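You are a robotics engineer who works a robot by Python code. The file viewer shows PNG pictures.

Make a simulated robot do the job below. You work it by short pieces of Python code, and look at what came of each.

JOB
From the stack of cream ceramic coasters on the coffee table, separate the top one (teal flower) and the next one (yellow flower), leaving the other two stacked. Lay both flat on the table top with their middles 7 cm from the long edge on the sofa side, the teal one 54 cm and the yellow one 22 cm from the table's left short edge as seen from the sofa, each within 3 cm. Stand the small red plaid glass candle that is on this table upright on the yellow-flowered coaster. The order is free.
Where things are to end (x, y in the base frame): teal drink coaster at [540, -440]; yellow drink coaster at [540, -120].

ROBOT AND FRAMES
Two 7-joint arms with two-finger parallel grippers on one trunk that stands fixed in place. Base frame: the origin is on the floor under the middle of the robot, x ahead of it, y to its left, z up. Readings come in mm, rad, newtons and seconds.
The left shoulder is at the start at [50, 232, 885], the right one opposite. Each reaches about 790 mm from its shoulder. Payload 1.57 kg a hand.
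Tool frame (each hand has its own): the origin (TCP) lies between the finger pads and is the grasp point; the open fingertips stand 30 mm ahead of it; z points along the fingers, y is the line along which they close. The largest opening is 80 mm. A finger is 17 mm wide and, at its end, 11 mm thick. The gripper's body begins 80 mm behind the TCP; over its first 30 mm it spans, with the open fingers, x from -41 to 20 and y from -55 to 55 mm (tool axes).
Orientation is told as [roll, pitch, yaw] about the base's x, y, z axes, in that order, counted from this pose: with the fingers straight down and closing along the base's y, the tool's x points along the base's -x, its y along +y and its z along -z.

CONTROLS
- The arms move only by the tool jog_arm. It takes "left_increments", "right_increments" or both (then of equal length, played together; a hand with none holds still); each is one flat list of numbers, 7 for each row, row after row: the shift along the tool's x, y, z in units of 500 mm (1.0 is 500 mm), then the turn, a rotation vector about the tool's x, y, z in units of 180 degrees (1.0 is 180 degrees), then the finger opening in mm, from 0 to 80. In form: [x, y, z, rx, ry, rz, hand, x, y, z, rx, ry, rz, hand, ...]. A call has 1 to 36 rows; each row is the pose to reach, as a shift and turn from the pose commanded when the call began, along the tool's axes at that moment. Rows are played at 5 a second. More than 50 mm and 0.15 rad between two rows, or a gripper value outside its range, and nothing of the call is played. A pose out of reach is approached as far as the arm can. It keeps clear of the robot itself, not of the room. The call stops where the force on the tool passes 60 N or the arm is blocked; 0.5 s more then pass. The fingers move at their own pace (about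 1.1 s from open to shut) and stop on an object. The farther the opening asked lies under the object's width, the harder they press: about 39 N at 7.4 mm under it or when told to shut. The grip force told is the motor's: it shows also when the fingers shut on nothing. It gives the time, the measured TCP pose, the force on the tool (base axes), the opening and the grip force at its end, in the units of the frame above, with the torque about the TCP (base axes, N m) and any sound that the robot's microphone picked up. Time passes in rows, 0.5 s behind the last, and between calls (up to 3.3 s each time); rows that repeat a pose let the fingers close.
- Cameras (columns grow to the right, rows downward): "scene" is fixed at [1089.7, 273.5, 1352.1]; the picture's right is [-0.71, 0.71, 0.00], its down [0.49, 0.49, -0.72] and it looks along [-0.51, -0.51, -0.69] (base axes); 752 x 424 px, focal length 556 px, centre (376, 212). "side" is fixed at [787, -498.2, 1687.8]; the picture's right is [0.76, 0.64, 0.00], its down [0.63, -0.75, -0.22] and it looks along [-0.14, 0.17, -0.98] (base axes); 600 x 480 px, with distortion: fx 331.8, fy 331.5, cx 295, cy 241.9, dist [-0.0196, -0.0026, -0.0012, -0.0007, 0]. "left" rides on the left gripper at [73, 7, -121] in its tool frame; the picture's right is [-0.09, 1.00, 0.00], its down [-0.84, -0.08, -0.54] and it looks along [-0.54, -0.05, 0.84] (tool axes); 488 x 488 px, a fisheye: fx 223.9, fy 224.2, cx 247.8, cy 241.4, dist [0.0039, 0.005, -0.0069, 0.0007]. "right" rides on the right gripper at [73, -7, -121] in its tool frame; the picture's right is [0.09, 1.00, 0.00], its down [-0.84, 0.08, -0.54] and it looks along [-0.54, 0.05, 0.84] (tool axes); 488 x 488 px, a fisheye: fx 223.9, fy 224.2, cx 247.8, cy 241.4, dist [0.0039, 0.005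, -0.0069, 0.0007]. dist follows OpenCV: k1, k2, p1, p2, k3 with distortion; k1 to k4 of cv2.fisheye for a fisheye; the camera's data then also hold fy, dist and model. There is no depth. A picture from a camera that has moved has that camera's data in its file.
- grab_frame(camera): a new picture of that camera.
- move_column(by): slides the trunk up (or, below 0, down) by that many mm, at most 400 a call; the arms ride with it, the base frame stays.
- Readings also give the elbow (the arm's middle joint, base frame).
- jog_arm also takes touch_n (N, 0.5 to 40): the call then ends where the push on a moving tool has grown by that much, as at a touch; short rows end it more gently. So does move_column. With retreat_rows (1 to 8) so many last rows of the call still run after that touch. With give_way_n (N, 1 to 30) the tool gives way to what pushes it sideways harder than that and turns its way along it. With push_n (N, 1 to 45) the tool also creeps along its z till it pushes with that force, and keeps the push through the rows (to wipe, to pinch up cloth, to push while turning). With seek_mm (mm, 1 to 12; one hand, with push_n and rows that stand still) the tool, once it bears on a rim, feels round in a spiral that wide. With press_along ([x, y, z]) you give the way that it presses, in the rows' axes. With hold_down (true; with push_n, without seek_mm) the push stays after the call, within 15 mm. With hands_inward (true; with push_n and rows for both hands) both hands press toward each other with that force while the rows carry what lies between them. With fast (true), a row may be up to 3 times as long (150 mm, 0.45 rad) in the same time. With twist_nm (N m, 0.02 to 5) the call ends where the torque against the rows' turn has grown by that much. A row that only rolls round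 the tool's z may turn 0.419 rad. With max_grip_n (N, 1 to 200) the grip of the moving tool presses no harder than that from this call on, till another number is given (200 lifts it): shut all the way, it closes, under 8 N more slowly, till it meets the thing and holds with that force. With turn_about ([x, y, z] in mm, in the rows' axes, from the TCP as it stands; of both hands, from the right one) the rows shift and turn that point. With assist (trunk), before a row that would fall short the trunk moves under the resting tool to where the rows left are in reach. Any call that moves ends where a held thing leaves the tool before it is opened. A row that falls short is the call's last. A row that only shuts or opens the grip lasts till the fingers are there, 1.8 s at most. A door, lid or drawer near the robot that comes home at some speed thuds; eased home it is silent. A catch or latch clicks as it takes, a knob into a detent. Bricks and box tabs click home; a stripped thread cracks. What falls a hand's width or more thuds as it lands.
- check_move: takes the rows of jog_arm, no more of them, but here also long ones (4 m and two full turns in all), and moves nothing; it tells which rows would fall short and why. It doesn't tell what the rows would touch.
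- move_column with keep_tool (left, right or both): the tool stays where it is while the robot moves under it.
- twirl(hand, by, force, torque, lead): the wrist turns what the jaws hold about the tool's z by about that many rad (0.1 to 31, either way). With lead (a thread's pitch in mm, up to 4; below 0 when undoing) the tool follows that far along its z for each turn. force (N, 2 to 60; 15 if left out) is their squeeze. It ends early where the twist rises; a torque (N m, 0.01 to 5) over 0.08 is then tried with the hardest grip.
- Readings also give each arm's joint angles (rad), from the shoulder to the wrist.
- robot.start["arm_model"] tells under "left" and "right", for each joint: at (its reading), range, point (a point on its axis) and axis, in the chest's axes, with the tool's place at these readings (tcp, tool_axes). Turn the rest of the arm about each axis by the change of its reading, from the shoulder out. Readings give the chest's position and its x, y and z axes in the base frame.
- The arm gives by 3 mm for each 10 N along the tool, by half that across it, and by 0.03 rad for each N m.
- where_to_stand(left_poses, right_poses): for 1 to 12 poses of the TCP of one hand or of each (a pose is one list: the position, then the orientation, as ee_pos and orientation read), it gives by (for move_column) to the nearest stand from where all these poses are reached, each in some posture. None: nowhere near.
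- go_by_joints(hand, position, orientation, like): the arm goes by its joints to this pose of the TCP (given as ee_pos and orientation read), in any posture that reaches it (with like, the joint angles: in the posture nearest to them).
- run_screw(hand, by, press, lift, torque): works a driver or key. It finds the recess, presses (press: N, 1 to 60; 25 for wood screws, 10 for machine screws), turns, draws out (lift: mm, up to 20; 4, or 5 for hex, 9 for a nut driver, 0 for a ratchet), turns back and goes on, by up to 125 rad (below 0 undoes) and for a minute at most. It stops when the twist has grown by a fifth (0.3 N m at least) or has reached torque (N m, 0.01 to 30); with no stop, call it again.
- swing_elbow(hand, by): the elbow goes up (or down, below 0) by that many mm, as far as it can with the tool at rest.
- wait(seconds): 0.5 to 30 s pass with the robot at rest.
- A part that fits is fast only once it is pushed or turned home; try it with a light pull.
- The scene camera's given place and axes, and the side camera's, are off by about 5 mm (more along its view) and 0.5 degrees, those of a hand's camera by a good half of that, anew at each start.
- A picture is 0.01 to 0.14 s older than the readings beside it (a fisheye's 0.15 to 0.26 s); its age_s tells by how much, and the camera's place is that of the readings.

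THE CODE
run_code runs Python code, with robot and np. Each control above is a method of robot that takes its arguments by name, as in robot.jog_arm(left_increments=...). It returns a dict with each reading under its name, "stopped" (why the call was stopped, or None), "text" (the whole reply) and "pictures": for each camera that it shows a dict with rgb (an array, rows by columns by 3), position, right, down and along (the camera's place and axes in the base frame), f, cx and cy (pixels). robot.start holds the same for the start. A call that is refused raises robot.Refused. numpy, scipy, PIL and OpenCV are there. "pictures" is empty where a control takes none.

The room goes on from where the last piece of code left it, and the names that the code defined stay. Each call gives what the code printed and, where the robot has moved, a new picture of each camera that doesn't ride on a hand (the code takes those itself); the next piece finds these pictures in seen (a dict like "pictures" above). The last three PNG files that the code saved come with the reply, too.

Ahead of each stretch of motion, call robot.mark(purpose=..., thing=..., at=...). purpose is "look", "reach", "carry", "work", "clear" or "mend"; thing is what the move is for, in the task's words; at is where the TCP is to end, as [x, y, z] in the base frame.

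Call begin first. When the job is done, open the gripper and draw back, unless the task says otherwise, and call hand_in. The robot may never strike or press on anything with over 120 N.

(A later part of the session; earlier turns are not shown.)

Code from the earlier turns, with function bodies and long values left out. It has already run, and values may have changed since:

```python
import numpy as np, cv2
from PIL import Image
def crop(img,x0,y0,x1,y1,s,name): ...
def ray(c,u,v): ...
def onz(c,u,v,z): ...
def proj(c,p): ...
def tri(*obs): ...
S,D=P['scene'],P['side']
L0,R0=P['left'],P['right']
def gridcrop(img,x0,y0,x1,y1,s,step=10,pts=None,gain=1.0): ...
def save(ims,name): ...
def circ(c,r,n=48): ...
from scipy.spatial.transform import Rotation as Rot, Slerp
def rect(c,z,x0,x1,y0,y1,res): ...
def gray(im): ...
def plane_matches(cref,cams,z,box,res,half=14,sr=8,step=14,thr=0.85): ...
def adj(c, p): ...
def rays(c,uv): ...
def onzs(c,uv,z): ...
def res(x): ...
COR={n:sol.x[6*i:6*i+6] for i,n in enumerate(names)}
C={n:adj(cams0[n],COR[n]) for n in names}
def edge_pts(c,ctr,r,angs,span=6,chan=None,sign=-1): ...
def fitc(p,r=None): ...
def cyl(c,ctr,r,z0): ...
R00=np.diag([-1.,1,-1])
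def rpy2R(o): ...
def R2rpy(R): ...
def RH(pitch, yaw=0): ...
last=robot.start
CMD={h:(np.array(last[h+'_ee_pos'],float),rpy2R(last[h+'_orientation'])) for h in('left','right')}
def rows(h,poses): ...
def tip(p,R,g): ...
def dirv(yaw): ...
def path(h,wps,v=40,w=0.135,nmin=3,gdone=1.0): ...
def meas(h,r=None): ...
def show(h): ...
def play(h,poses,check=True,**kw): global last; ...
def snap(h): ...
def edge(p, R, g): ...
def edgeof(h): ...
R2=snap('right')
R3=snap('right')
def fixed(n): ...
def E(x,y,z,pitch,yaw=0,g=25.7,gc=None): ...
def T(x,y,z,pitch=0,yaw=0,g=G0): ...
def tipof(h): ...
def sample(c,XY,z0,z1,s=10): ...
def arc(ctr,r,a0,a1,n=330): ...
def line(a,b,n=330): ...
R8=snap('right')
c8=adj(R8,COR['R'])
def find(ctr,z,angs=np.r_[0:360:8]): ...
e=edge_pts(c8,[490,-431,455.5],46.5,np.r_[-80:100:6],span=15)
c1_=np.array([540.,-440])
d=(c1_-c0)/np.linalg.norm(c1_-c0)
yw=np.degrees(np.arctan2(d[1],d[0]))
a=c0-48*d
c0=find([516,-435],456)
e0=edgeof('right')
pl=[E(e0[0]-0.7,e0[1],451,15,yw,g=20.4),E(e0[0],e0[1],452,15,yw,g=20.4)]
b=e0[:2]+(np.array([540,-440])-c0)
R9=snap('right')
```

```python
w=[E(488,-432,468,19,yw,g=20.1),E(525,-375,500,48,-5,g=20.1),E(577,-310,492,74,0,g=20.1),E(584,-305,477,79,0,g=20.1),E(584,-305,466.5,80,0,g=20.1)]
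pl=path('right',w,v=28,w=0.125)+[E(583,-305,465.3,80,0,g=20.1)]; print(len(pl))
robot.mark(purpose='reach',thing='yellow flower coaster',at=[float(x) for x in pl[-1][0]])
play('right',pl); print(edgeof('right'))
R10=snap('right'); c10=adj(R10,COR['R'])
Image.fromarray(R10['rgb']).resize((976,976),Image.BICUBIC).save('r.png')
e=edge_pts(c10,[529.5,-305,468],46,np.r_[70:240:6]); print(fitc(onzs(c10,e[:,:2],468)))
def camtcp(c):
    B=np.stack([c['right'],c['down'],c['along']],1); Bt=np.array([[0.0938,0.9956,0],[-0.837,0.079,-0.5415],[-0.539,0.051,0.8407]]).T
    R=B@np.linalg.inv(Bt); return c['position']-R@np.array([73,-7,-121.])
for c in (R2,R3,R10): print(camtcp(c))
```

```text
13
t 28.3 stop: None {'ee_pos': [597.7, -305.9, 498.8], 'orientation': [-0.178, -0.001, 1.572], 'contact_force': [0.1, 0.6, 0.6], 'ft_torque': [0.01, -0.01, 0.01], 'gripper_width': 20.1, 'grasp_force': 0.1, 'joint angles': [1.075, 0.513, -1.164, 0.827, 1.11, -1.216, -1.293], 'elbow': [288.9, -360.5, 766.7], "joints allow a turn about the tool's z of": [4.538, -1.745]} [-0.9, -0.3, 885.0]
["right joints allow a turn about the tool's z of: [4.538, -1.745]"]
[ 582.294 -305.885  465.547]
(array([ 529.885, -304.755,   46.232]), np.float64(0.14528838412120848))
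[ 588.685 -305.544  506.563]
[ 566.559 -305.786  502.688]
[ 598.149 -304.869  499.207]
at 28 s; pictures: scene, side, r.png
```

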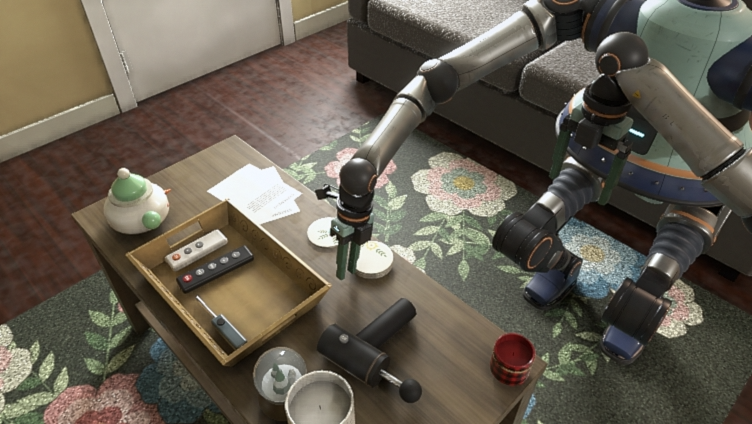

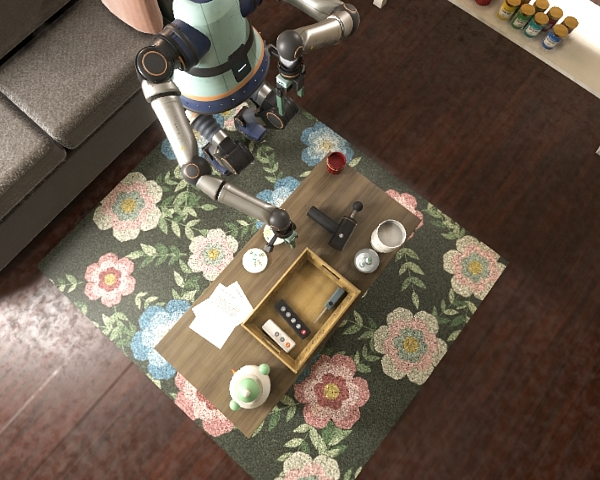

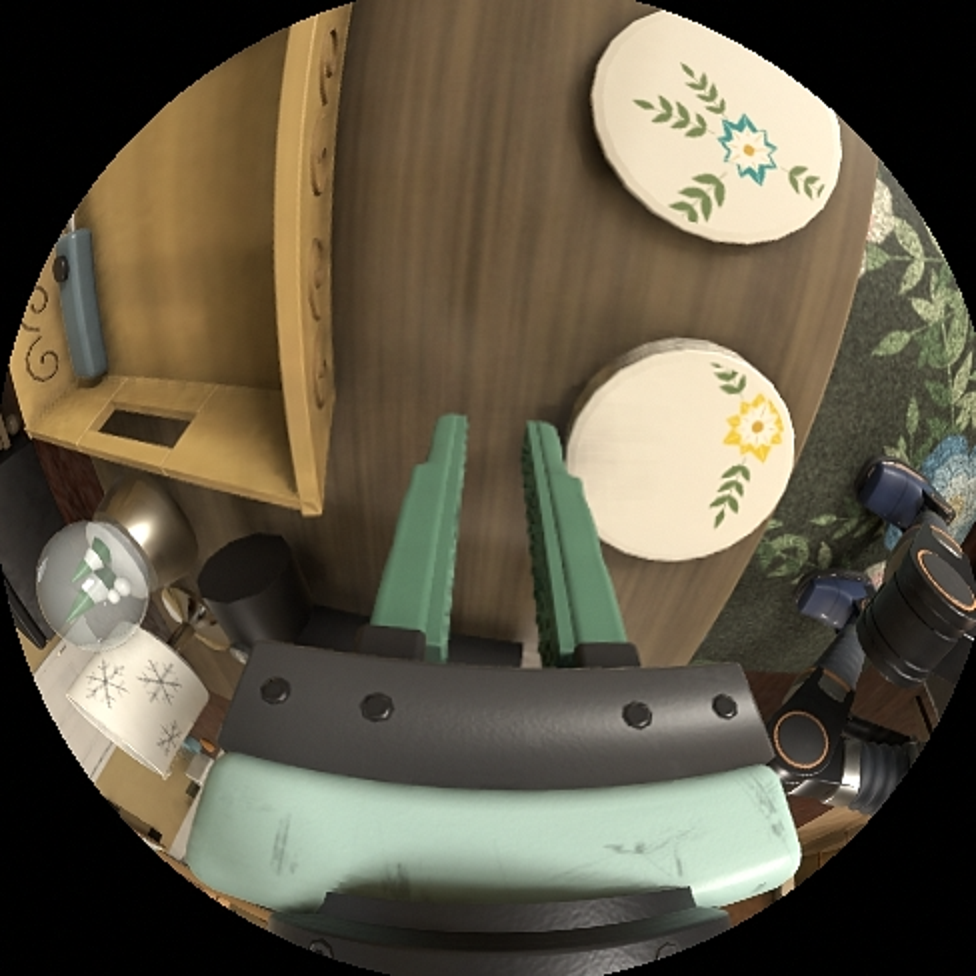

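```python
pl=[E(x,-304.6,463.7,80,0,g=20.1) for x in (581,577,572,566,560,554,549,545.5,544)]
robot.mark(purpose='work',thing='yellow flower coaster',at=[float(x) for x in pl[-1][0]])
play('right',pl); print(edgeof('right'))
R11=snap('right'); c11=adj(R11,COR['R'])
Image.fromarray(R11['rgb']).resize((976,976),Image.BICUBIC).save('r.png')
e=edge_pts(c11,[497,-305,468],46,np.r_[70:270:6]); print(fitc(onzs(c11,e[:,:2],468)),camtcp(R11))
cs=fixed('S'); cl=adj(robot.grab_frame(camera='left')['pictures']['left'],COR['L'])
save([gridcrop(cs['rgb'],335,215,415,285,9,gain=1.3),gridcrop(cl['rgb'],100,205,160,268,10)],'b.png')
# massage gun handle
def ring(c,r,n=40):
    a=np.linspace(0,2*np.pi,n,endpoint=False); return np.stack([np.full(n,c[0]),c[1]+r*np.cos(a),c[2]+r*np.sin(a)],1)
hp=tri((C['S'],408,305),(C['D'],310,210),(C['L'],190,255))[0]; print(hp)
H=np.vstack([ring(hp,21),ring(hp+[80,0,0],21)])
save([gridcrop(S['rgb'],360,285,430,350,7,pts=proj(C['S'],H),gain=1.6),gridcrop(L0['rgb'],170,240,215,300,8,pts=proj(C['L'],H),gain=1.6),gridcrop(D['rgb'],298,198,345,240,10,pts=proj(C['D'],H),gain=1.6)],'a.png')
```

```text
t 30.3 stop: None {'ee_pos': [559.3, -303.6, 497.9], 'orientation': [-0.178, -0.001, 1.57], 'contact_force': [0.3, -0.5, 0.4], 'ft_torque': [0.03, 0.03, 0.04], 'gripper_width': 20.3, 'grasp_force': 0.0, 'joint angles': [0.991, 0.663, -1.162, 1.133, 1.079, -1.244, -1.141], 'elbow': [258.3, -398.0, 755.1], "joints allow a turn about the tool's z of": [5.061, -1.92]} [-0.9, -0.3, 885.0]
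["right joints allow a turn about the tool's z of: [5.061, -1.92]"]
[ 543.796 -303.554  464.629]
(array([ 495.996, -305.68 ,   46.589]), np.float64(0.15351228268276174)) [ 559.248 -304.329  498.002]
[ 574.6 -155.   474.4]
at 30 s; pictures: scene, side, r.png, b.png, a.png
```

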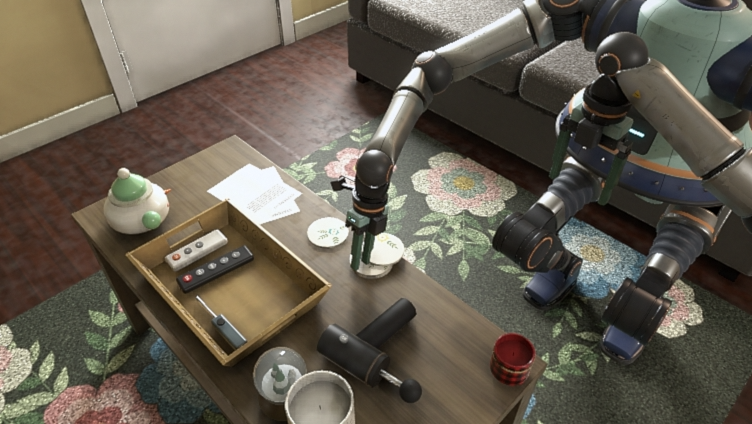

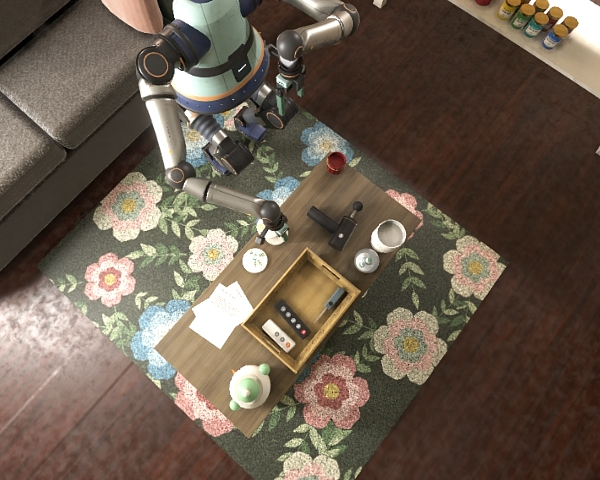

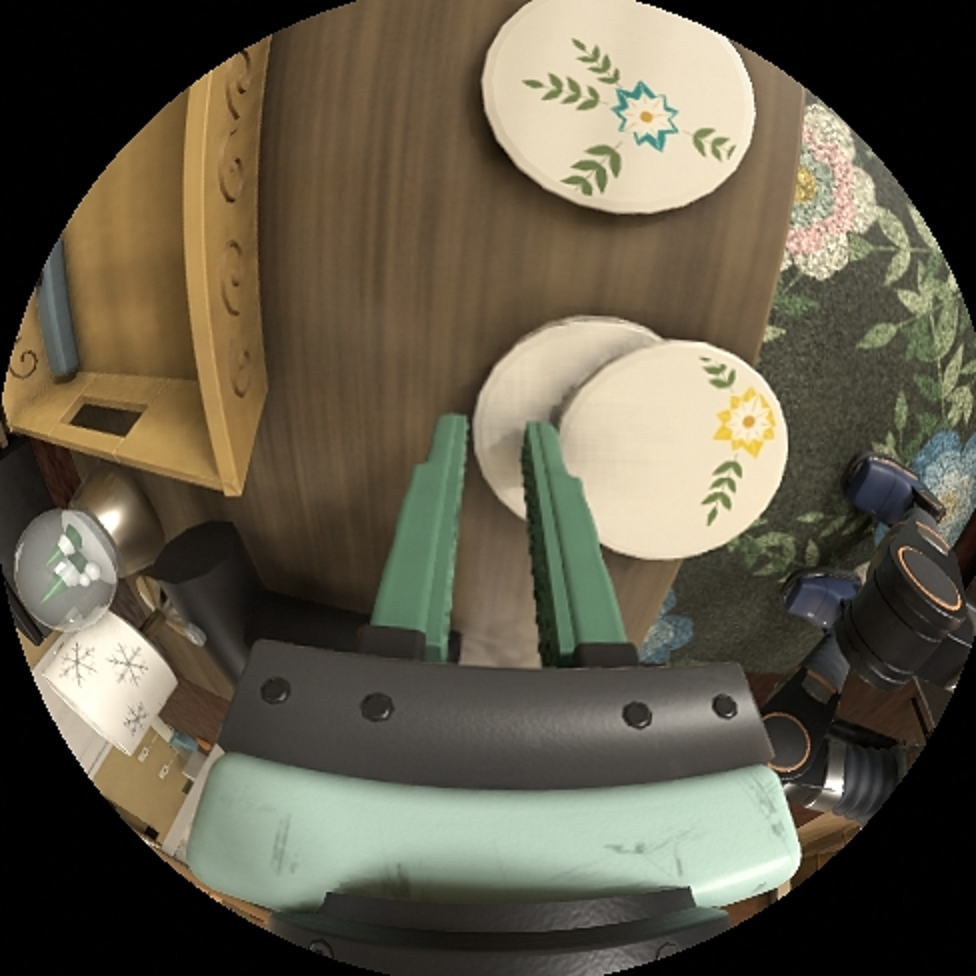

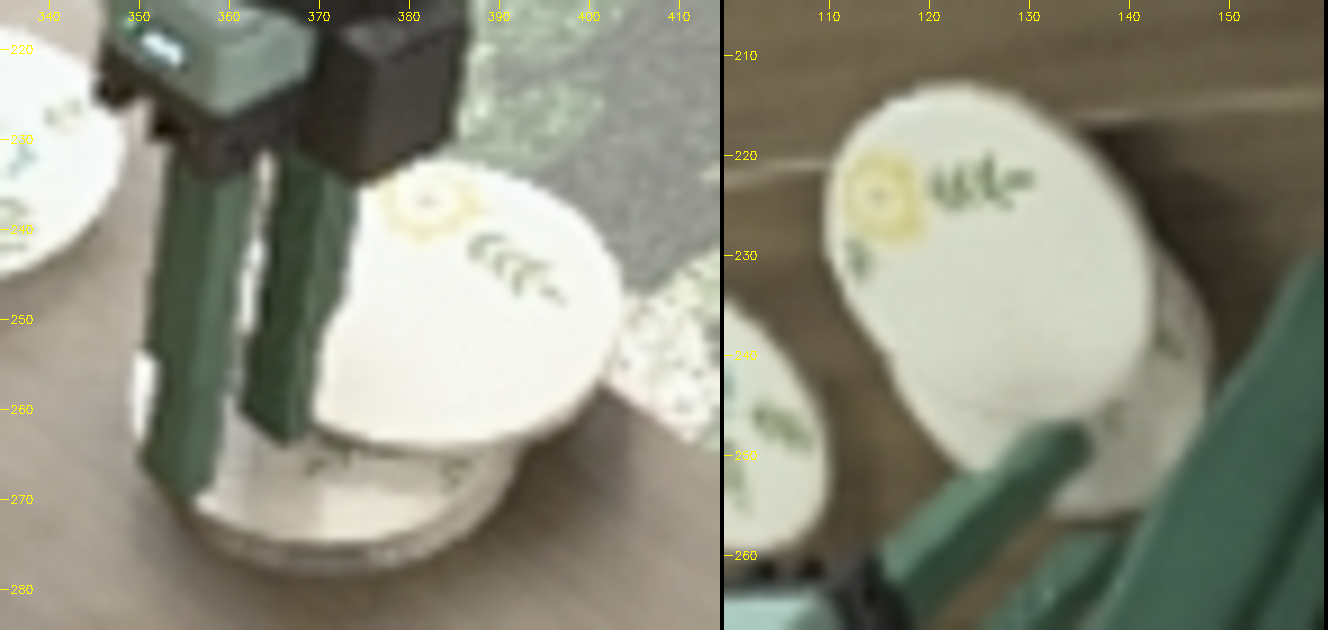

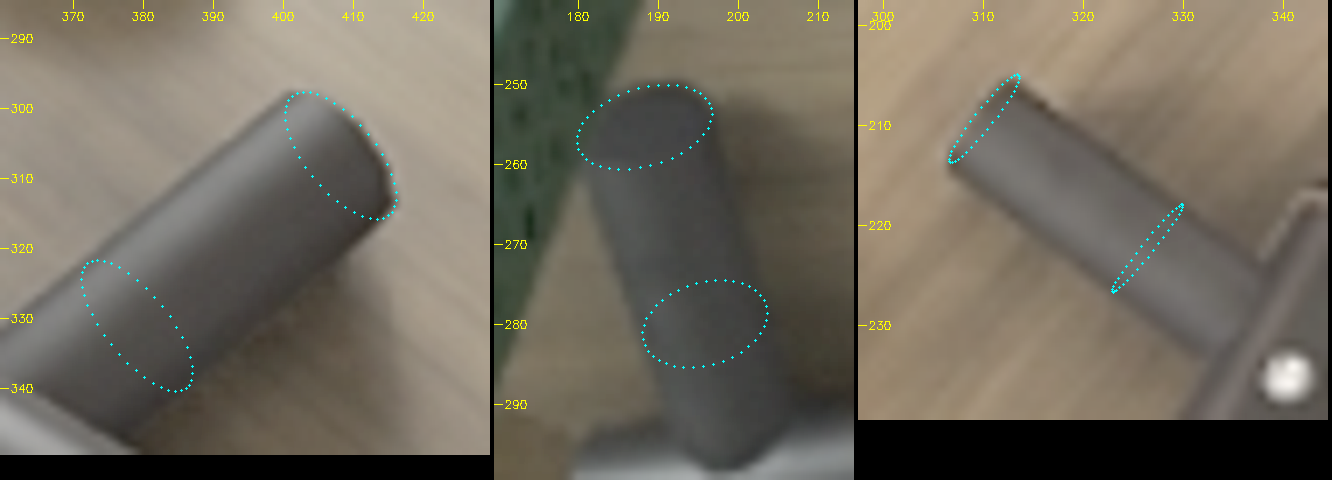

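```python
e=edge_pts(c11,[529.5,-305,462],46,np.r_[-60:5:4]); f=fitc(onzs(c11,e[:,:2],462),46.5); print('third',f)
assert f[0][0]<531.5
pl0=[E(542,-304.6,463.9,80,g=20.1)]
w=[E(542,-304.6,466,80,g=20.1),E(545,-305,479,78,g=20.1),E(518,-305.5,490,55,g=20.1),E(466,-305.5,488,25,g=20.1),E(436,-305.5,474,8,g=20.1),T(432,-305.5,466)]
pl=pl0+path('right',w,v=30)[1:]+[T(435,-305.5,464.7),T(439,-305.5,464.7)]
print(len(pl),[np.round(p[0],1) for p in pl[:3]])
robot.mark(purpose='reach',thing='yellow flower coaster',at=[437.,-305.5,465.])
play('right',pl); print(tipof('right'))
R12=snap('right'); c12=adj(R12,COR['R']); print(camtcp(R12))
save([sample(c12,arc([494.5,-305.5],46.5,160,260),430,500),sample(c12,arc([529.5,-305],46.5,160,260),430,500),sample(c12,line([470,-250],[470,-480]),430,500),sample(c12,line([375,-314],[450,-314]),430,500)],'a.png')
Image.fromarray(np.rot90(R12['rgb'],-1)).resize((976,976),Image.BICUBIC).save('r.png')
find([494.5,-305.5],467,np.r_[80:280:8])
```

```text
third (array([ 527.734, -305.689,   40.   ]), np.float64(0.05347705285825555))
16 [array([ 557.5, -304.6,  497.1]), array([ 558.1, -305.1,  516.3]), array([ 547.4, -305.3,  522.5])]
t 33.9 stop: None {'ee_pos': [407.6, -303.9, 464.1], 'orientation': [-1.571, -0.002, 1.566], 'contact_force': [0.0, 0.2, 0.3], 'ft_torque': [-0.01, 0.0, -0.01], 'gripper_width': 23.9, 'grasp_force': 0.0, 'joint angles': [0.009, 0.84, -1.075, 1.501, -1.599, -1.072, 0.916], 'elbow': [59.9, -439.8, 674.6], "joints allow a turn about the tool's z of": [2.094, -3.84]} [-0.9, -0.3, 884.9]
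["right joints allow a turn about the tool's z of: [2.094, -3.84]"]
[ 437.6   -304.044  464.106]
[ 408.357 -304.576  465.   ]
S (array([ 493.501, -305.171,   40.   ]), np.float64(0.5787474431744144))
D (array([ 492.039, -306.341,   40.   ]), np.float64(0.35751840578935656))
at 34 s; pictures: scene, side, a.png, r.png
```

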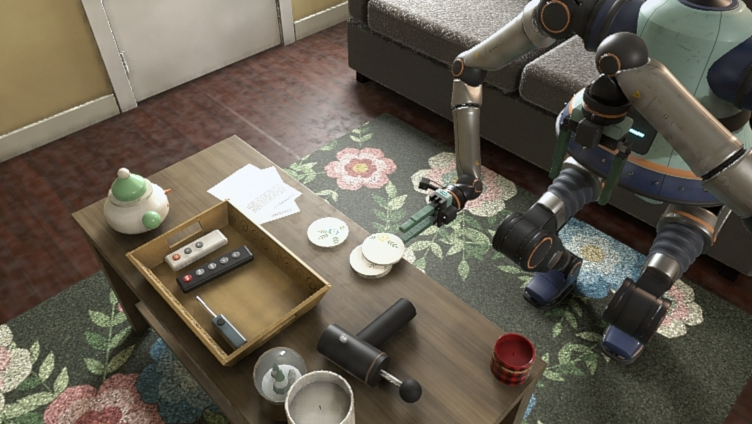

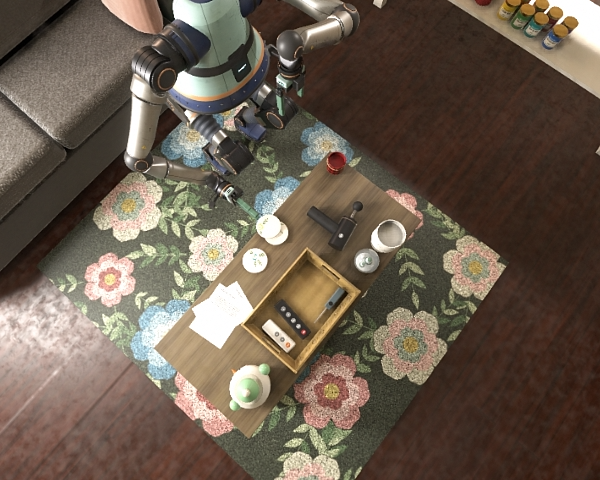

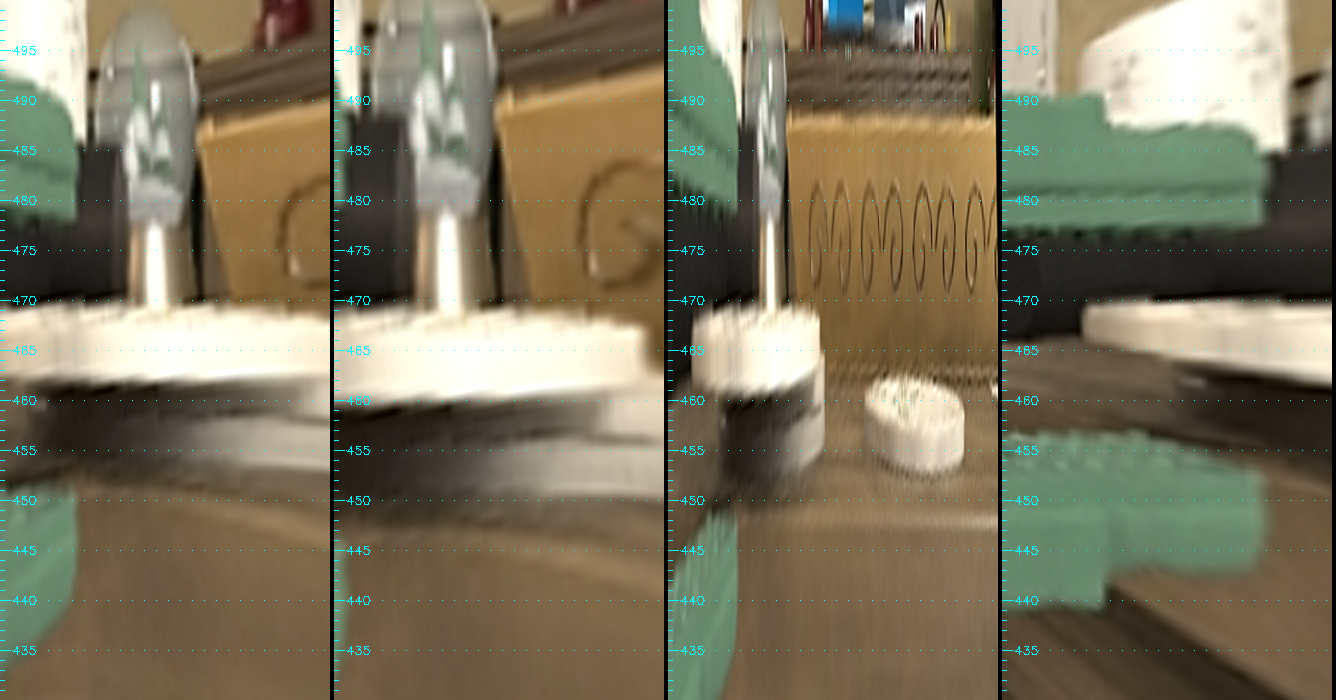

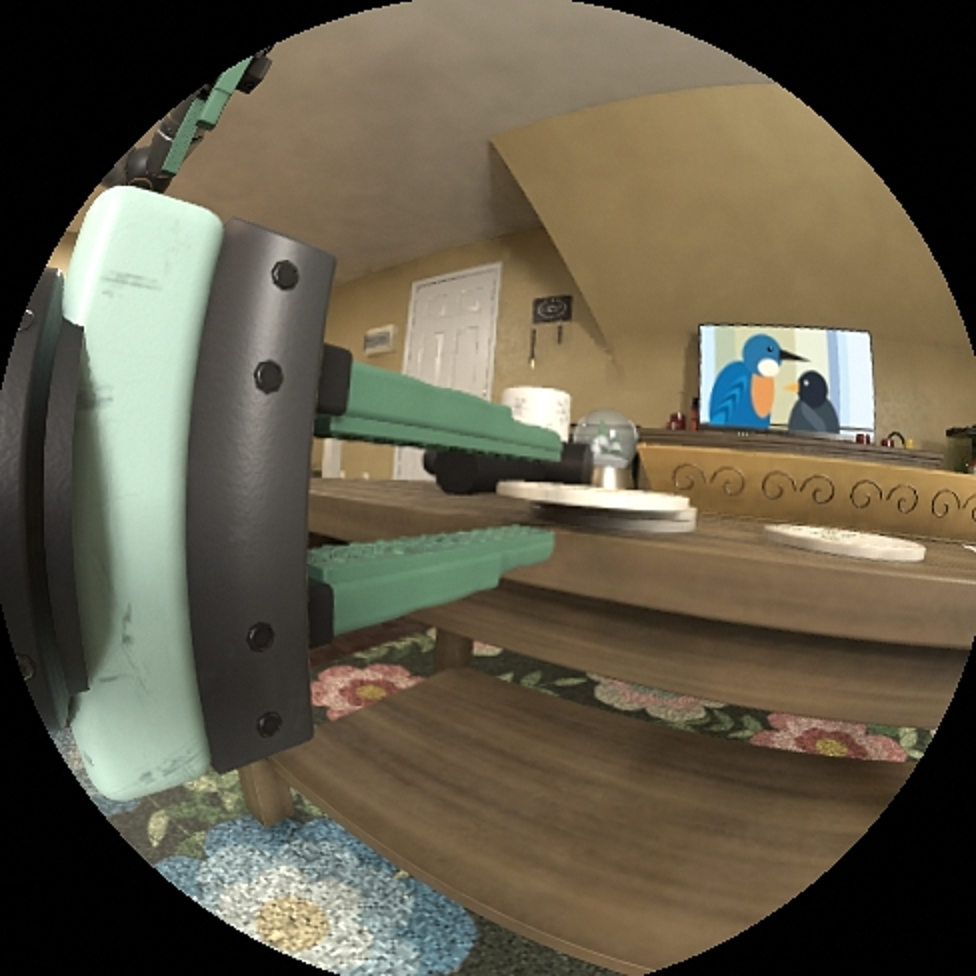

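```python
YW=31; dv=dirv(YW)[:2]; goal=np.array([531.,-111])
tp=goal-dv*(goal[0]-463.5)/dv[0]; print(tp)
wc=[T(466.5,-306,476,g=0),T(466,-285,481,0,9,g=0),T(465,-215,481,0,24,g=0),T(tp[0],tp[1]-6,470,0,YW,g=0),T(*tp,459,0,YW,g=0)]
t=[T(467,-306.3,465.2,g=20)]+wc+[T(*tp,451,0,YW,g=0),T(*(tp-30*dv),452,1,YW,g=20),E(*(tp-31*dv),452,15,YW,g=20),E(*(goal-47*dv),452,15,YW,g=20)]
txt=robot.check_move(right_increments=rows('right',t))['text']; print(txt)
assert 'every row' in txt
pl=[T(x,-306.3,465.2,g=18) for x in (443,450,457,462.5,465.5,467)]
play('right',pl); print(tipof('right'))
play('right',[T(467,-306.3,465.2,g=0)],max_grip_n=36)
R13=snap('right'); c13=adj(R13,COR['R']); print(camtcp(R13))
Image.fromarray(np.rot90(R13['rgb'],-1)).resize((976,976),Image.BICUBIC).save('r.png')
find([493,-305.5],467,np.r_[80:150:6,230:290:6])
```

```text
[ 463.5   -151.558]
every row is in reach
t 35.6 stop: None {'ee_pos': [436.4, -304.4, 465.9], 'orientation': [-1.571, -0.002, 1.565], 'contact_force': [-0.1, -0.1, -0.2], 'ft_torque': [0.0, 0.03, -0.01], 'gripper_width': 17.8, 'grasp_force': 0.0, 'joint angles': [0.07, 0.81, -1.061, 1.447, -1.588, -1.012, 0.927], 'elbow': [72.4, -435.0, 670.8], "joints allow a turn about the tool's z of": [1.92, -3.84]} [-0.9, -0.3, 884.9]
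["right joints allow a turn about the tool's z of: [1.92, -3.84]"]
[ 466.399 -304.574  465.906]
t 36.1 stop: None {'ee_pos': [436.3, -304.5, 465.5], 'orientation': [-1.569, -0.002, 1.565], 'contact_force': [0.2, 0.0, 0.4], 'mean force': [-0.29, -0.05, -0.12], 'ft_torque': [-0.03, 0.05, -0.02], 'gripper_width': 5.1, 'grasp_force': 39.3, 'joint angles': [0.07, 0.81, -1.061, 1.447, -1.587, -1.011, 0.927], 'elbow': [72.4, -435.0, 670.8], "joints allow a turn about the tool's z of": [1.92, -3.84]} [-0.9, -0.3, 884.9]
["right joints allow a turn about the tool's z of: [1.92, -3.84]"]
[ 435.962 -305.846  464.74 ]
S (array([ 493.992, -305.351,   40.   ]), np.float64(0.6195843746525398))
D (array([ 491.798, -306.335,   40.   ]), np.float64(0.5150373969835549))
at 36 s; pictures: scene, side, r.png
```

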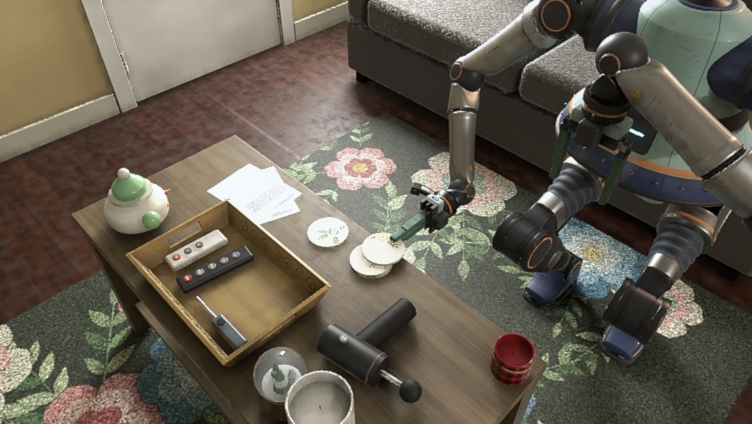

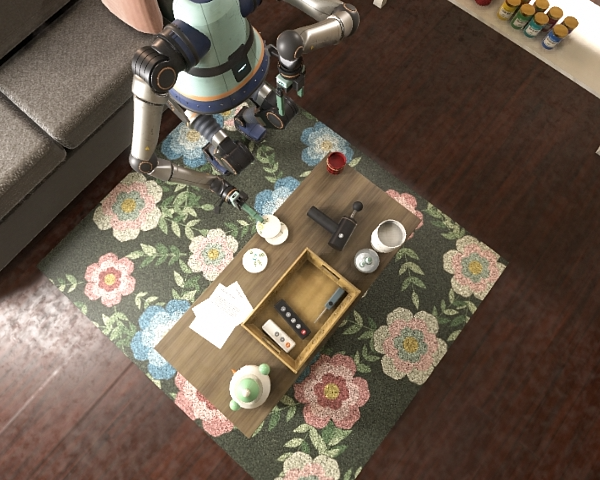

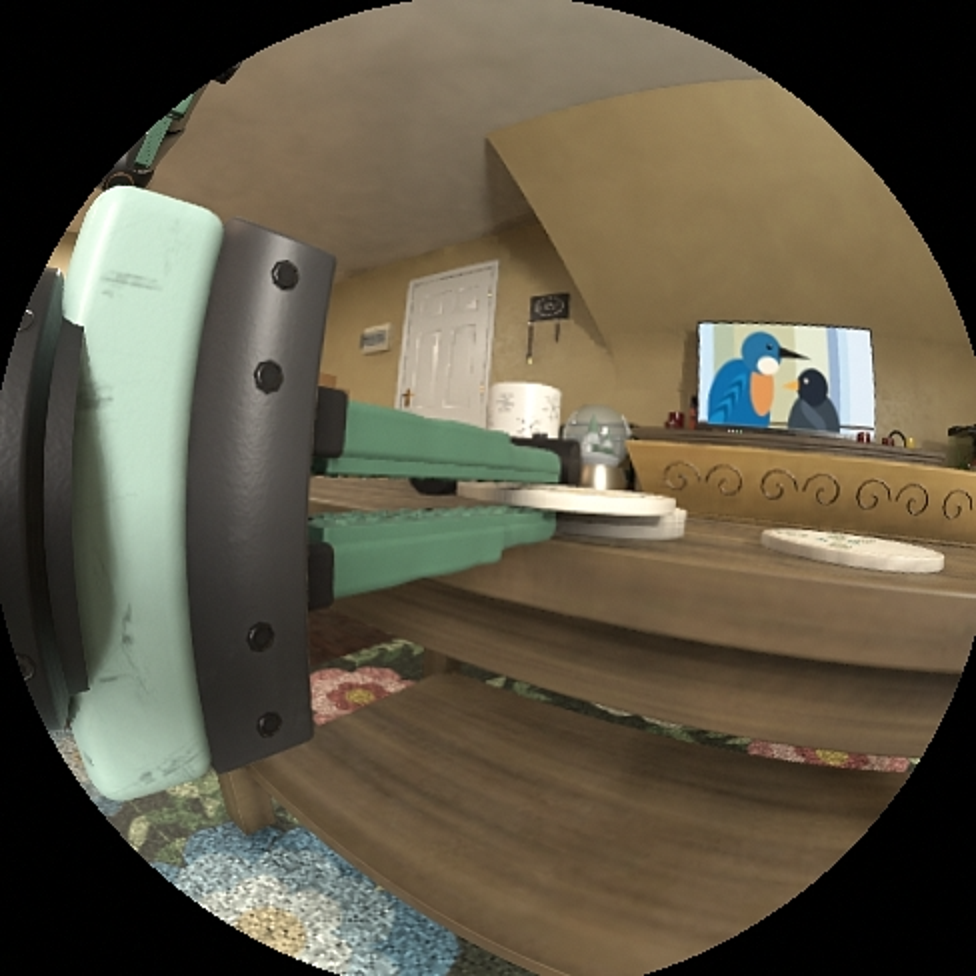

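```python
pl=path('right',wc,v=20,w=0.08)+[T(*tp,456.5,0,YW,g=0)]; print(len(pl))
robot.mark(purpose='carry',thing='yellow flower coaster',at=[float(x) for x in T(*tp,452.5,0,YW)[0]])
play('right',pl); print(tipof('right'))
R14=snap('right'); c14=adj(R14,COR['R']); print(camtcp(R14))
Image.fromarray(np.rot90(R14['rgb'],-1)).resize((976,976),Image.BICUBIC).save('r.png')
yc=find(tp+26.5*dv,459,np.r_[-100:170:8]); print(yc,tp+26.5*dv)
save([sample(c14,arc(yc,46.5,190,290),430,500),sample(c14,line([470,-150],[470,-330]),430,500)],'a.png')
```

```text
13
t 39.0 stop: None {'ee_pos': [438.5, -165.4, 456.5], 'orientation': [-1.569, -0.001, 2.107], 'contact_force': [0.4, -0.9, -0.9], 'ft_torque': [-0.02, 0.03, -0.02], 'gripper_width': 5.0, 'grasp_force': 38.7, 'joint angles': [0.286, 0.735, -1.302, 1.351, -2.03, -0.81, 1.248], 'elbow': [119.1, -412.9, 664.8], "joints allow a turn about the tool's z of": [1.745, -4.712]} [-0.8, -0.3, 884.9]
["right joints allow a turn about the tool's z of: [1.745, -4.712]"]
[ 464.29  -150.074  456.446]
[ 437.539 -167.36   456.29 ]
S (array([ 486.439, -136.434,   40.   ]), np.float64(0.30458489269631883))
D (array([ 486.409, -138.083,   40.   ]), np.float64(0.4151092240311698))
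[ 486.424 -137.259] [ 486.215 -137.91 ]
at 39 s; pictures: scene, side, r.png, a.png
```

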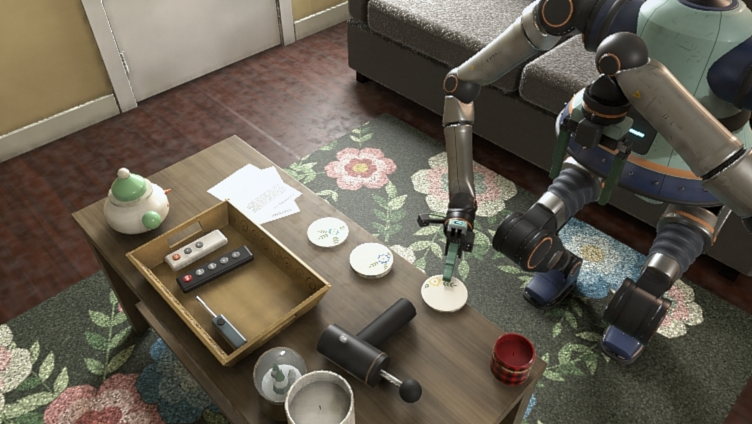

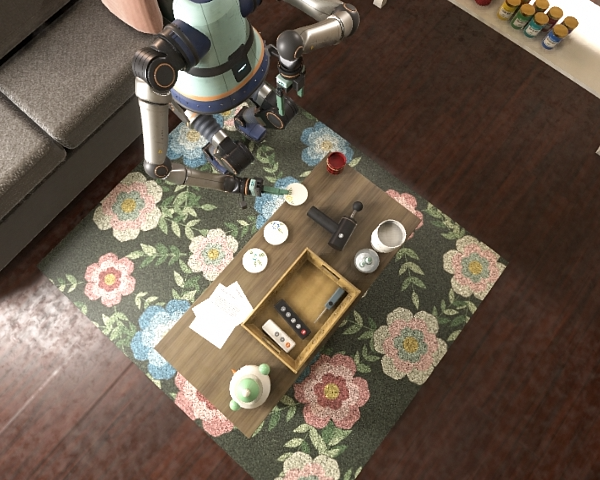

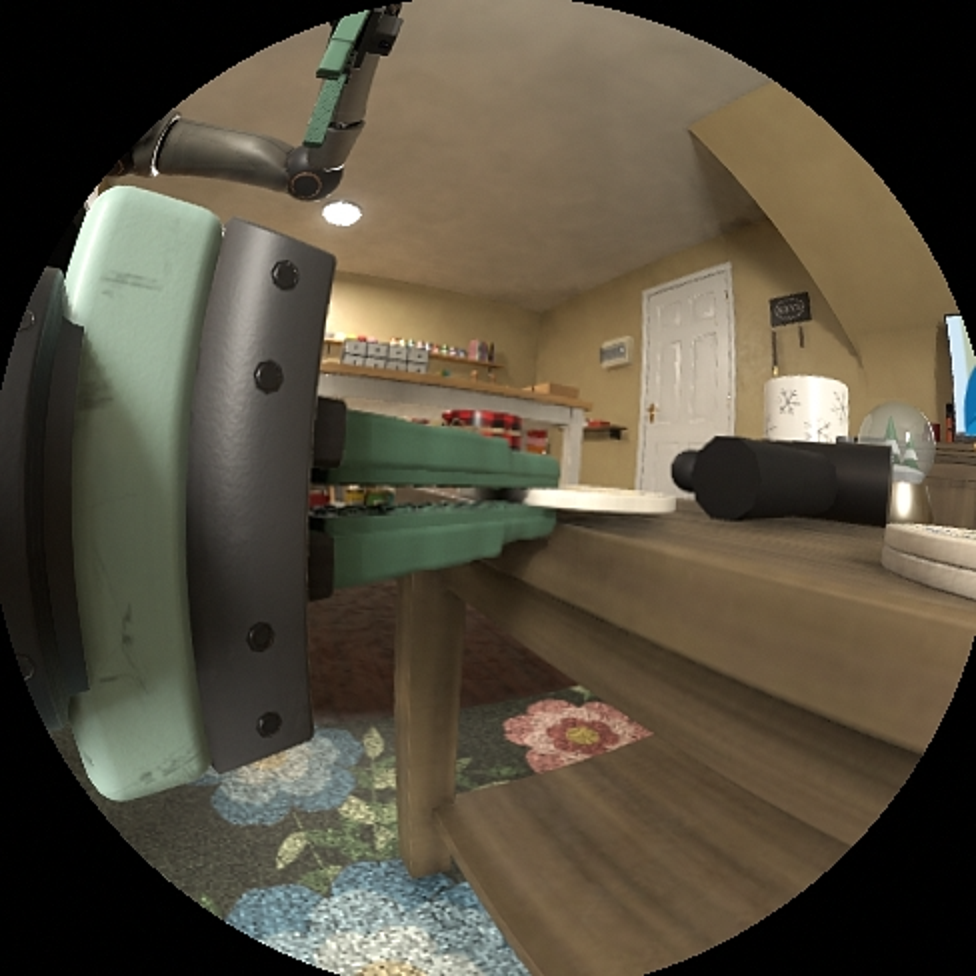

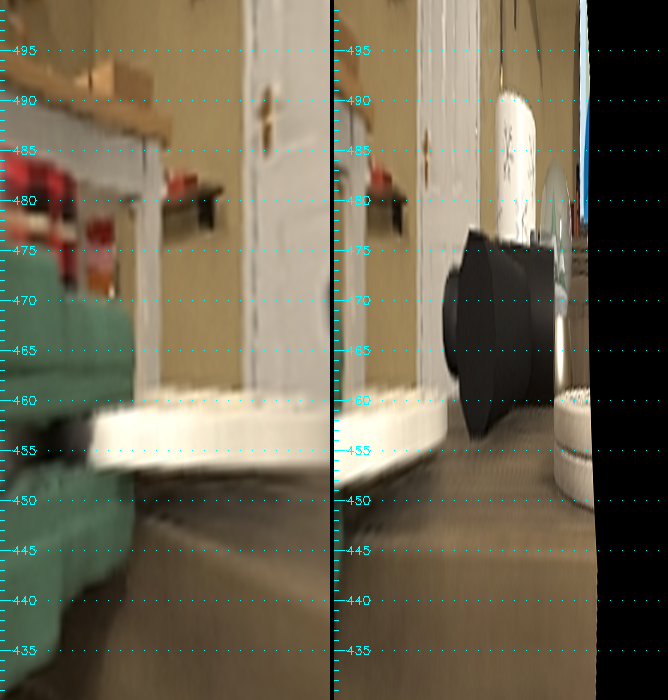

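```python
play('right',[T(*tp,z,0,YW,g=0) for z in (454.7,453.4,452.5)],touch_n=4); print(tipof('right'))
assert not last['stopped'] and abs(last['right_contact_force'][0])<4
wb=[T(*tp,452.5,0,YW,g=20),T(*(tp-6*dv),452.5,0,YW,g=20),T(*(tp-16*dv),452.5,0,YW,g=20),T(*(tp-25*dv),453,1,YW,g=20),T(*(tp-29.5*dv),457.5,5,YW,g=20),T(*(tp-28.5*dv),466,11,YW,g=20),E(*(tp-30*dv),451.5,15,YW,g=20),E(*(tp-27*dv),452,15,YW,g=20)]
robot.mark(purpose='clear',thing='yellow flower coaster',at=[float(x) for x in wb[-1][0]])
play('right',wb); print(edgeof('right'))
R15=snap('right'); c15=adj(R15,COR['R']); print(camtcp(R15),CMD['right'][0])
Image.fromarray(np.rot90(R15['rgb'],-1)).resize((976,976),Image.BICUBIC).save('r.png')
yc=find(yc,455); print(yc)
```

```text
t 39.8 stop: None {'ee_pos': [438.6, -166.7, 452.2], 'orientation': [-1.569, -0.001, 2.107], 'contact_force': [0.4, -0.1, -0.7], 'ft_torque': [-0.01, 0.03, -0.02], 'gripper_width': 5.0, 'grasp_force': 38.4, 'joint angles': [0.288, 0.723, -1.307, 1.326, -2.039, -0.819, 1.258], 'elbow': [123.6, -409.4, 664.0], "joints allow a turn about the tool's z of": [1.745, -4.712]} [-0.9, -0.3, 884.9]
["right joints allow a turn about the tool's z of: [1.745, -4.712]"]
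[ 464.39  -151.374  452.146]
t 42.2 stop: None {'ee_pos': [421.2, -176.4, 481.5], 'orientation': [-1.31, -0.001, 2.111], 'contact_force': [-0.5, 0.8, 0.6], 'ft_torque': [0.02, 0.02, 0.0], 'gripper_width': 20.1, 'grasp_force': 0.1, 'joint angles': [0.188, 0.932, -1.136, 1.74, -1.578, -0.445, 0.787], 'elbow': [92.2, -459.2, 699.2], "joints allow a turn about the tool's z of": [2.094, -4.712]} [-0.9, -0.3, 884.9]
["right joints allow a turn about the tool's z of: [2.094, -4.712]"]
[ 441.389 -164.26   453.426]
[ 421.624 -177.131  480.537] [ 420.177 -177.589  480.049]
S (array([ 486.831, -136.485,   40.   ]), np.float64(0.2601467193734379))
D (array([ 486.293, -138.03 ,   40.   ]), np.float64(0.4682930318659615))
[ 486.562 -137.257]
at 42 s; pictures: scene, side, r.png
```

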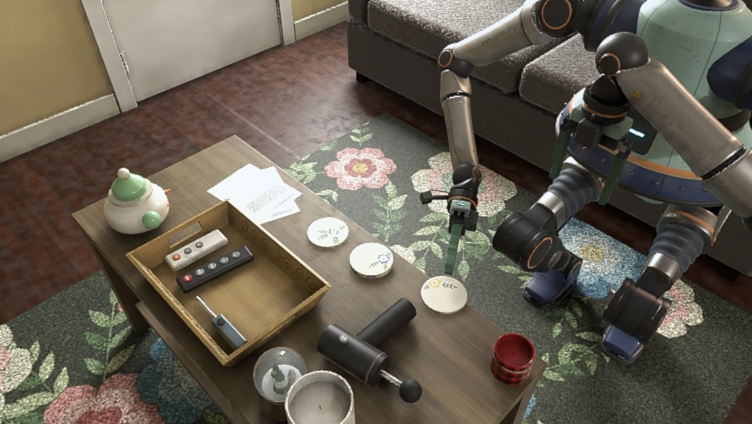

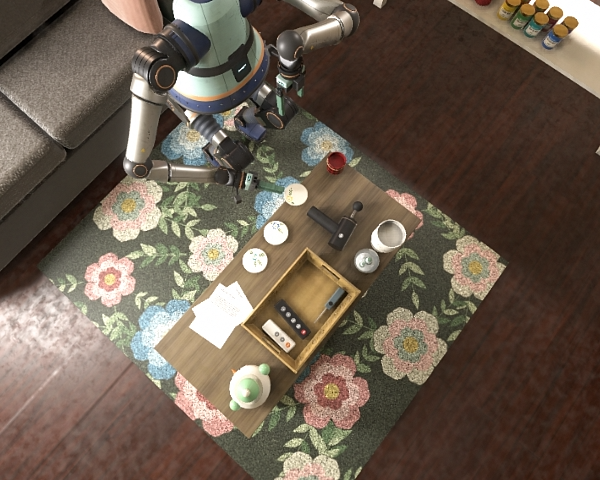

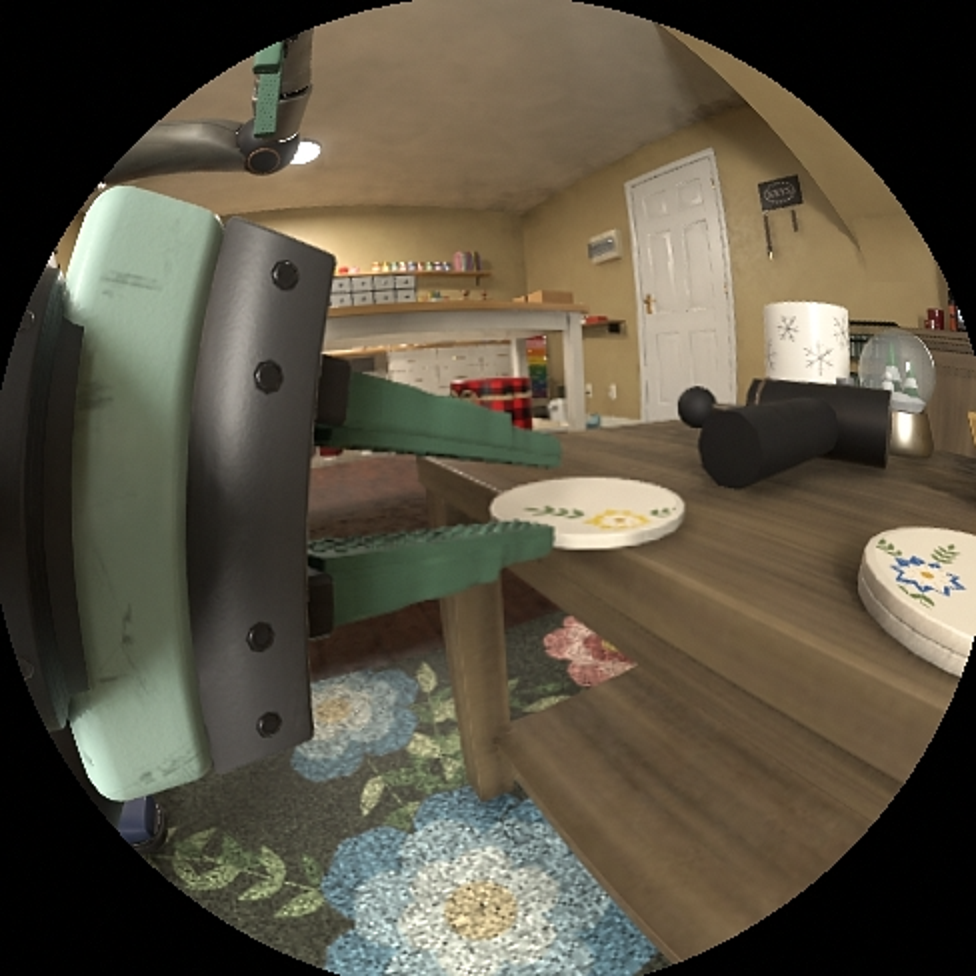

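```python
a=yc-48*dv+[-0.3,-0.7]; b=goal-47*dv+[-0.7,-0.7]
pl=[E(*(a+(b-a)*t),451.7,15,YW,g=20) for t in (0,.09,.185,.28,.375,.47,.565,.66,.755,.85,.94,1)]
robot.mark(purpose='work',thing='yellow flower coaster',at=[float(x) for x in pl[-1][0]])
play('right',pl,touch_n=5); print(edgeof('right'))
R16=snap('right'); c16=adj(R16,COR['R'])
Image.fromarray(np.rot90(R16['rgb'],-1)).resize((976,976),Image.BICUBIC).save('r.png')
yc=find(goal,455); print(yc)
```

```text
t 45.0 stop: None {'ee_pos': [470.0, -147.1, 479.5], 'orientation': [-1.31, -0.001, 2.111], 'contact_force': [-0.1, 0.7, 0.7], 'ft_torque': [-0.02, -0.03, 0.03], 'gripper_width': 20.1, 'grasp_force': 0.1, 'joint angles': [0.284, 0.785, -1.105, 1.618, -1.471, -0.344, 0.677], 'elbow': [117.5, -429.4, 677.0], "joints allow a turn about the tool's z of": [2.269, -3.84]} [-0.9, -0.3, 884.9]
["right joints allow a turn about the tool's z of: [2.269, -3.84]"]
[ 490.189 -134.96   451.426]
S (array([ 529.468, -109.55 ,   40.   ]), np.float64(0.20462998205277927))
D (array([ 529.192, -111.269,   40.   ]), np.float64(0.6081157296769106))
[ 529.33  -110.409]
at 45 s; pictures: scene, side, r.png
```

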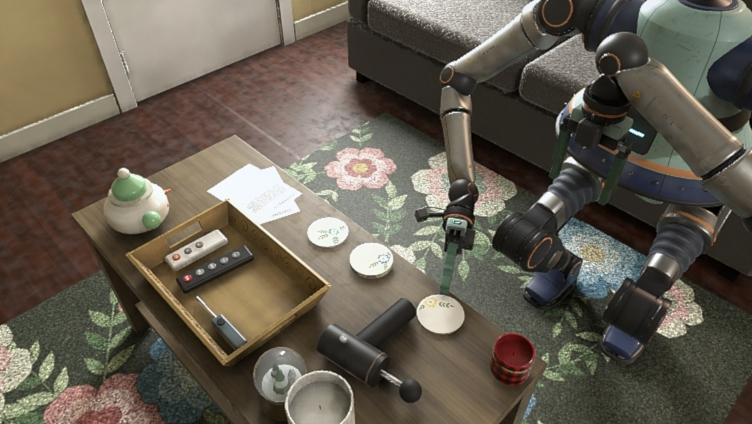

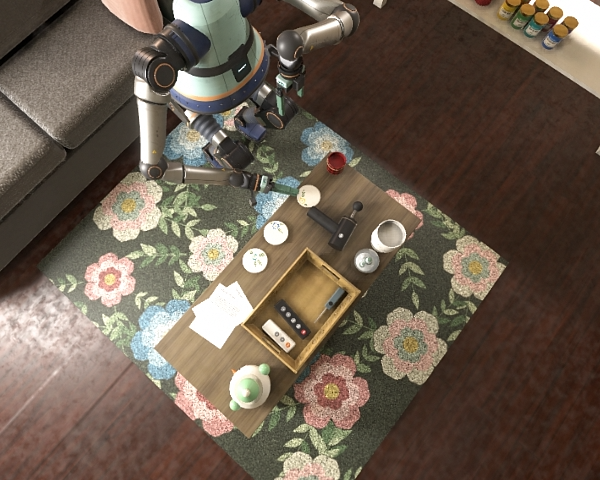

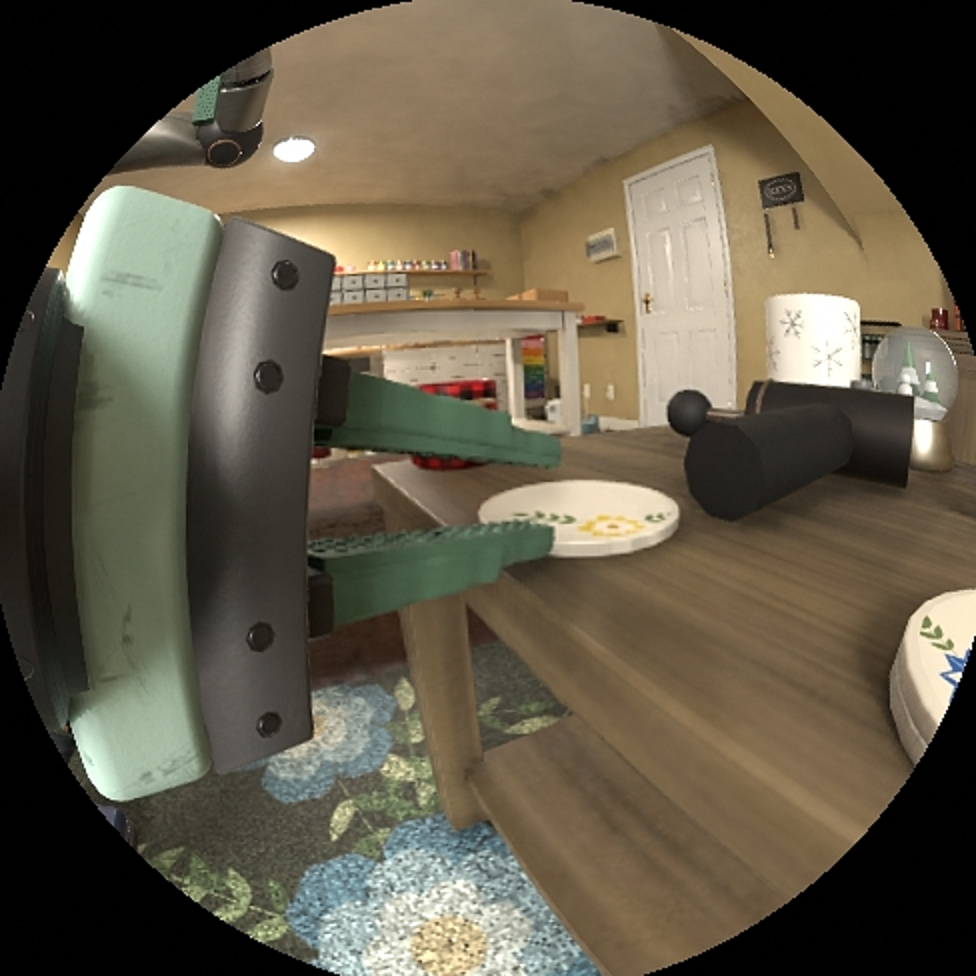

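```python
def RL(tilt,yaw): return Rot.from_euler('z',yaw,degrees=True).as_matrix()@Rot.from_euler('y',-tilt,degrees=True).as_matrix()@R00
def GP(c,R,g,back=0): return (np.array(c,float)-(15+back)*R[:,2],R,g)
Rg=RL(24,-28); cg=np.array([530.6,55.5,490.])
t=[GP(cg,Rg,80,60),GP(cg,Rg,80),GP(cg+[0,0,30],Rg,60),GP([*yc,520],Rg,60),GP([*yc,494],Rg,60),GP([*yc,496],Rg,60,80)]
txt=robot.check_move(left_increments=rows('left',t))['text']; print(txt)
w=[E(*(b-14*dv),463,16,YW,g=20),T(440,-230,545,28,22,g=55),T(410,-350,620,42,8,g=80)]
pl=path('right',w,v=40); print(len(pl))
robot.mark(purpose='clear',thing='yellow flower coaster',at=[float(x) for x in pl[-1][0]])
play('right',pl)
txt=robot.check_move(left_increments=rows('left',t))['text']; print(txt)
assert 'every row' in txt
w=[GP(cg,RL(20,-24),80,130),GP(cg,Rg,80,62)]
pl=path('left',w,v=38)+[GP(cg,Rg,80,58),GP(cg,Rg,80,56.5)]; print(len(pl))
robot.mark(purpose='reach',thing='red plaid glass candle',at=[float(x) for x in GP(cg,Rg,80)[0]])
play('left',pl); print(CMD['left'][0],R2rpy(Rg))
L1=snap('left'); l1=adj(L1,COR['L'])
p,R=meas('left')
fp=[p+R@np.array([x,s*40,30]) for x in(-8.5,0,8.5) for s in(-1,1)]
save([gridcrop(L1['rgb'],160,130,340,290,6,pts=np.vstack([proj(l1,fp),cyl(l1,[530.6,55.5,509],35,449.7)]))],'a.png')
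Image.fromarray(L1['rgb']).resize((976,976),Image.BICUBIC).save('l.png')
```

```text
every row is in reach
10
t 47.4 stop: None {'ee_pos': [387.5, -352.1, 639.8], 'orientation': [-0.84, 0.002, 1.712], 'contact_force': [0.0, -0.2, 0.3], 'ft_torque': [-0.02, -0.02, -0.01], 'gripper_width': 78.9, 'grasp_force': 0.0, 'joint angles': [0.487, 1.768, -1.063, 2.375, 0.279, -0.531, -0.227], 'elbow': [38.4, -525.6, 926.7], "joints allow a turn about the tool's z of": [3.491, -4.363]} [-0.9, -0.3, 884.9]
["right joints allow a turn about the tool's z of: [3.491, -4.363]"]
every row is in reach
12
t 50.3 stop: None {'ee_pos': [502.9, 69.6, 554.3], 'orientation': [0.004, -0.418, -0.486], 'contact_force': [0.0, 0.6, 0.3], 'ft_torque': [0.0, -0.01, -0.02], 'gripper_width': 79.9, 'grasp_force': 0.0, 'joint angles': [1.185, 0.513, -1.524, 1.655, 0.939, -1.138, 0.744], 'elbow': [295.1, 360.7, 784.7], "joints allow a turn about the tool's z of": [4.189, -2.967]} [0.6, 0.0, 884.1]
["left joints allow a turn about the tool's z of: [4.189, -2.967]"]
[504.922  69.153 555.319] [ 0.    -0.419 -0.489]
at 50 s; pictures: scene, side, a.png, l.png
```

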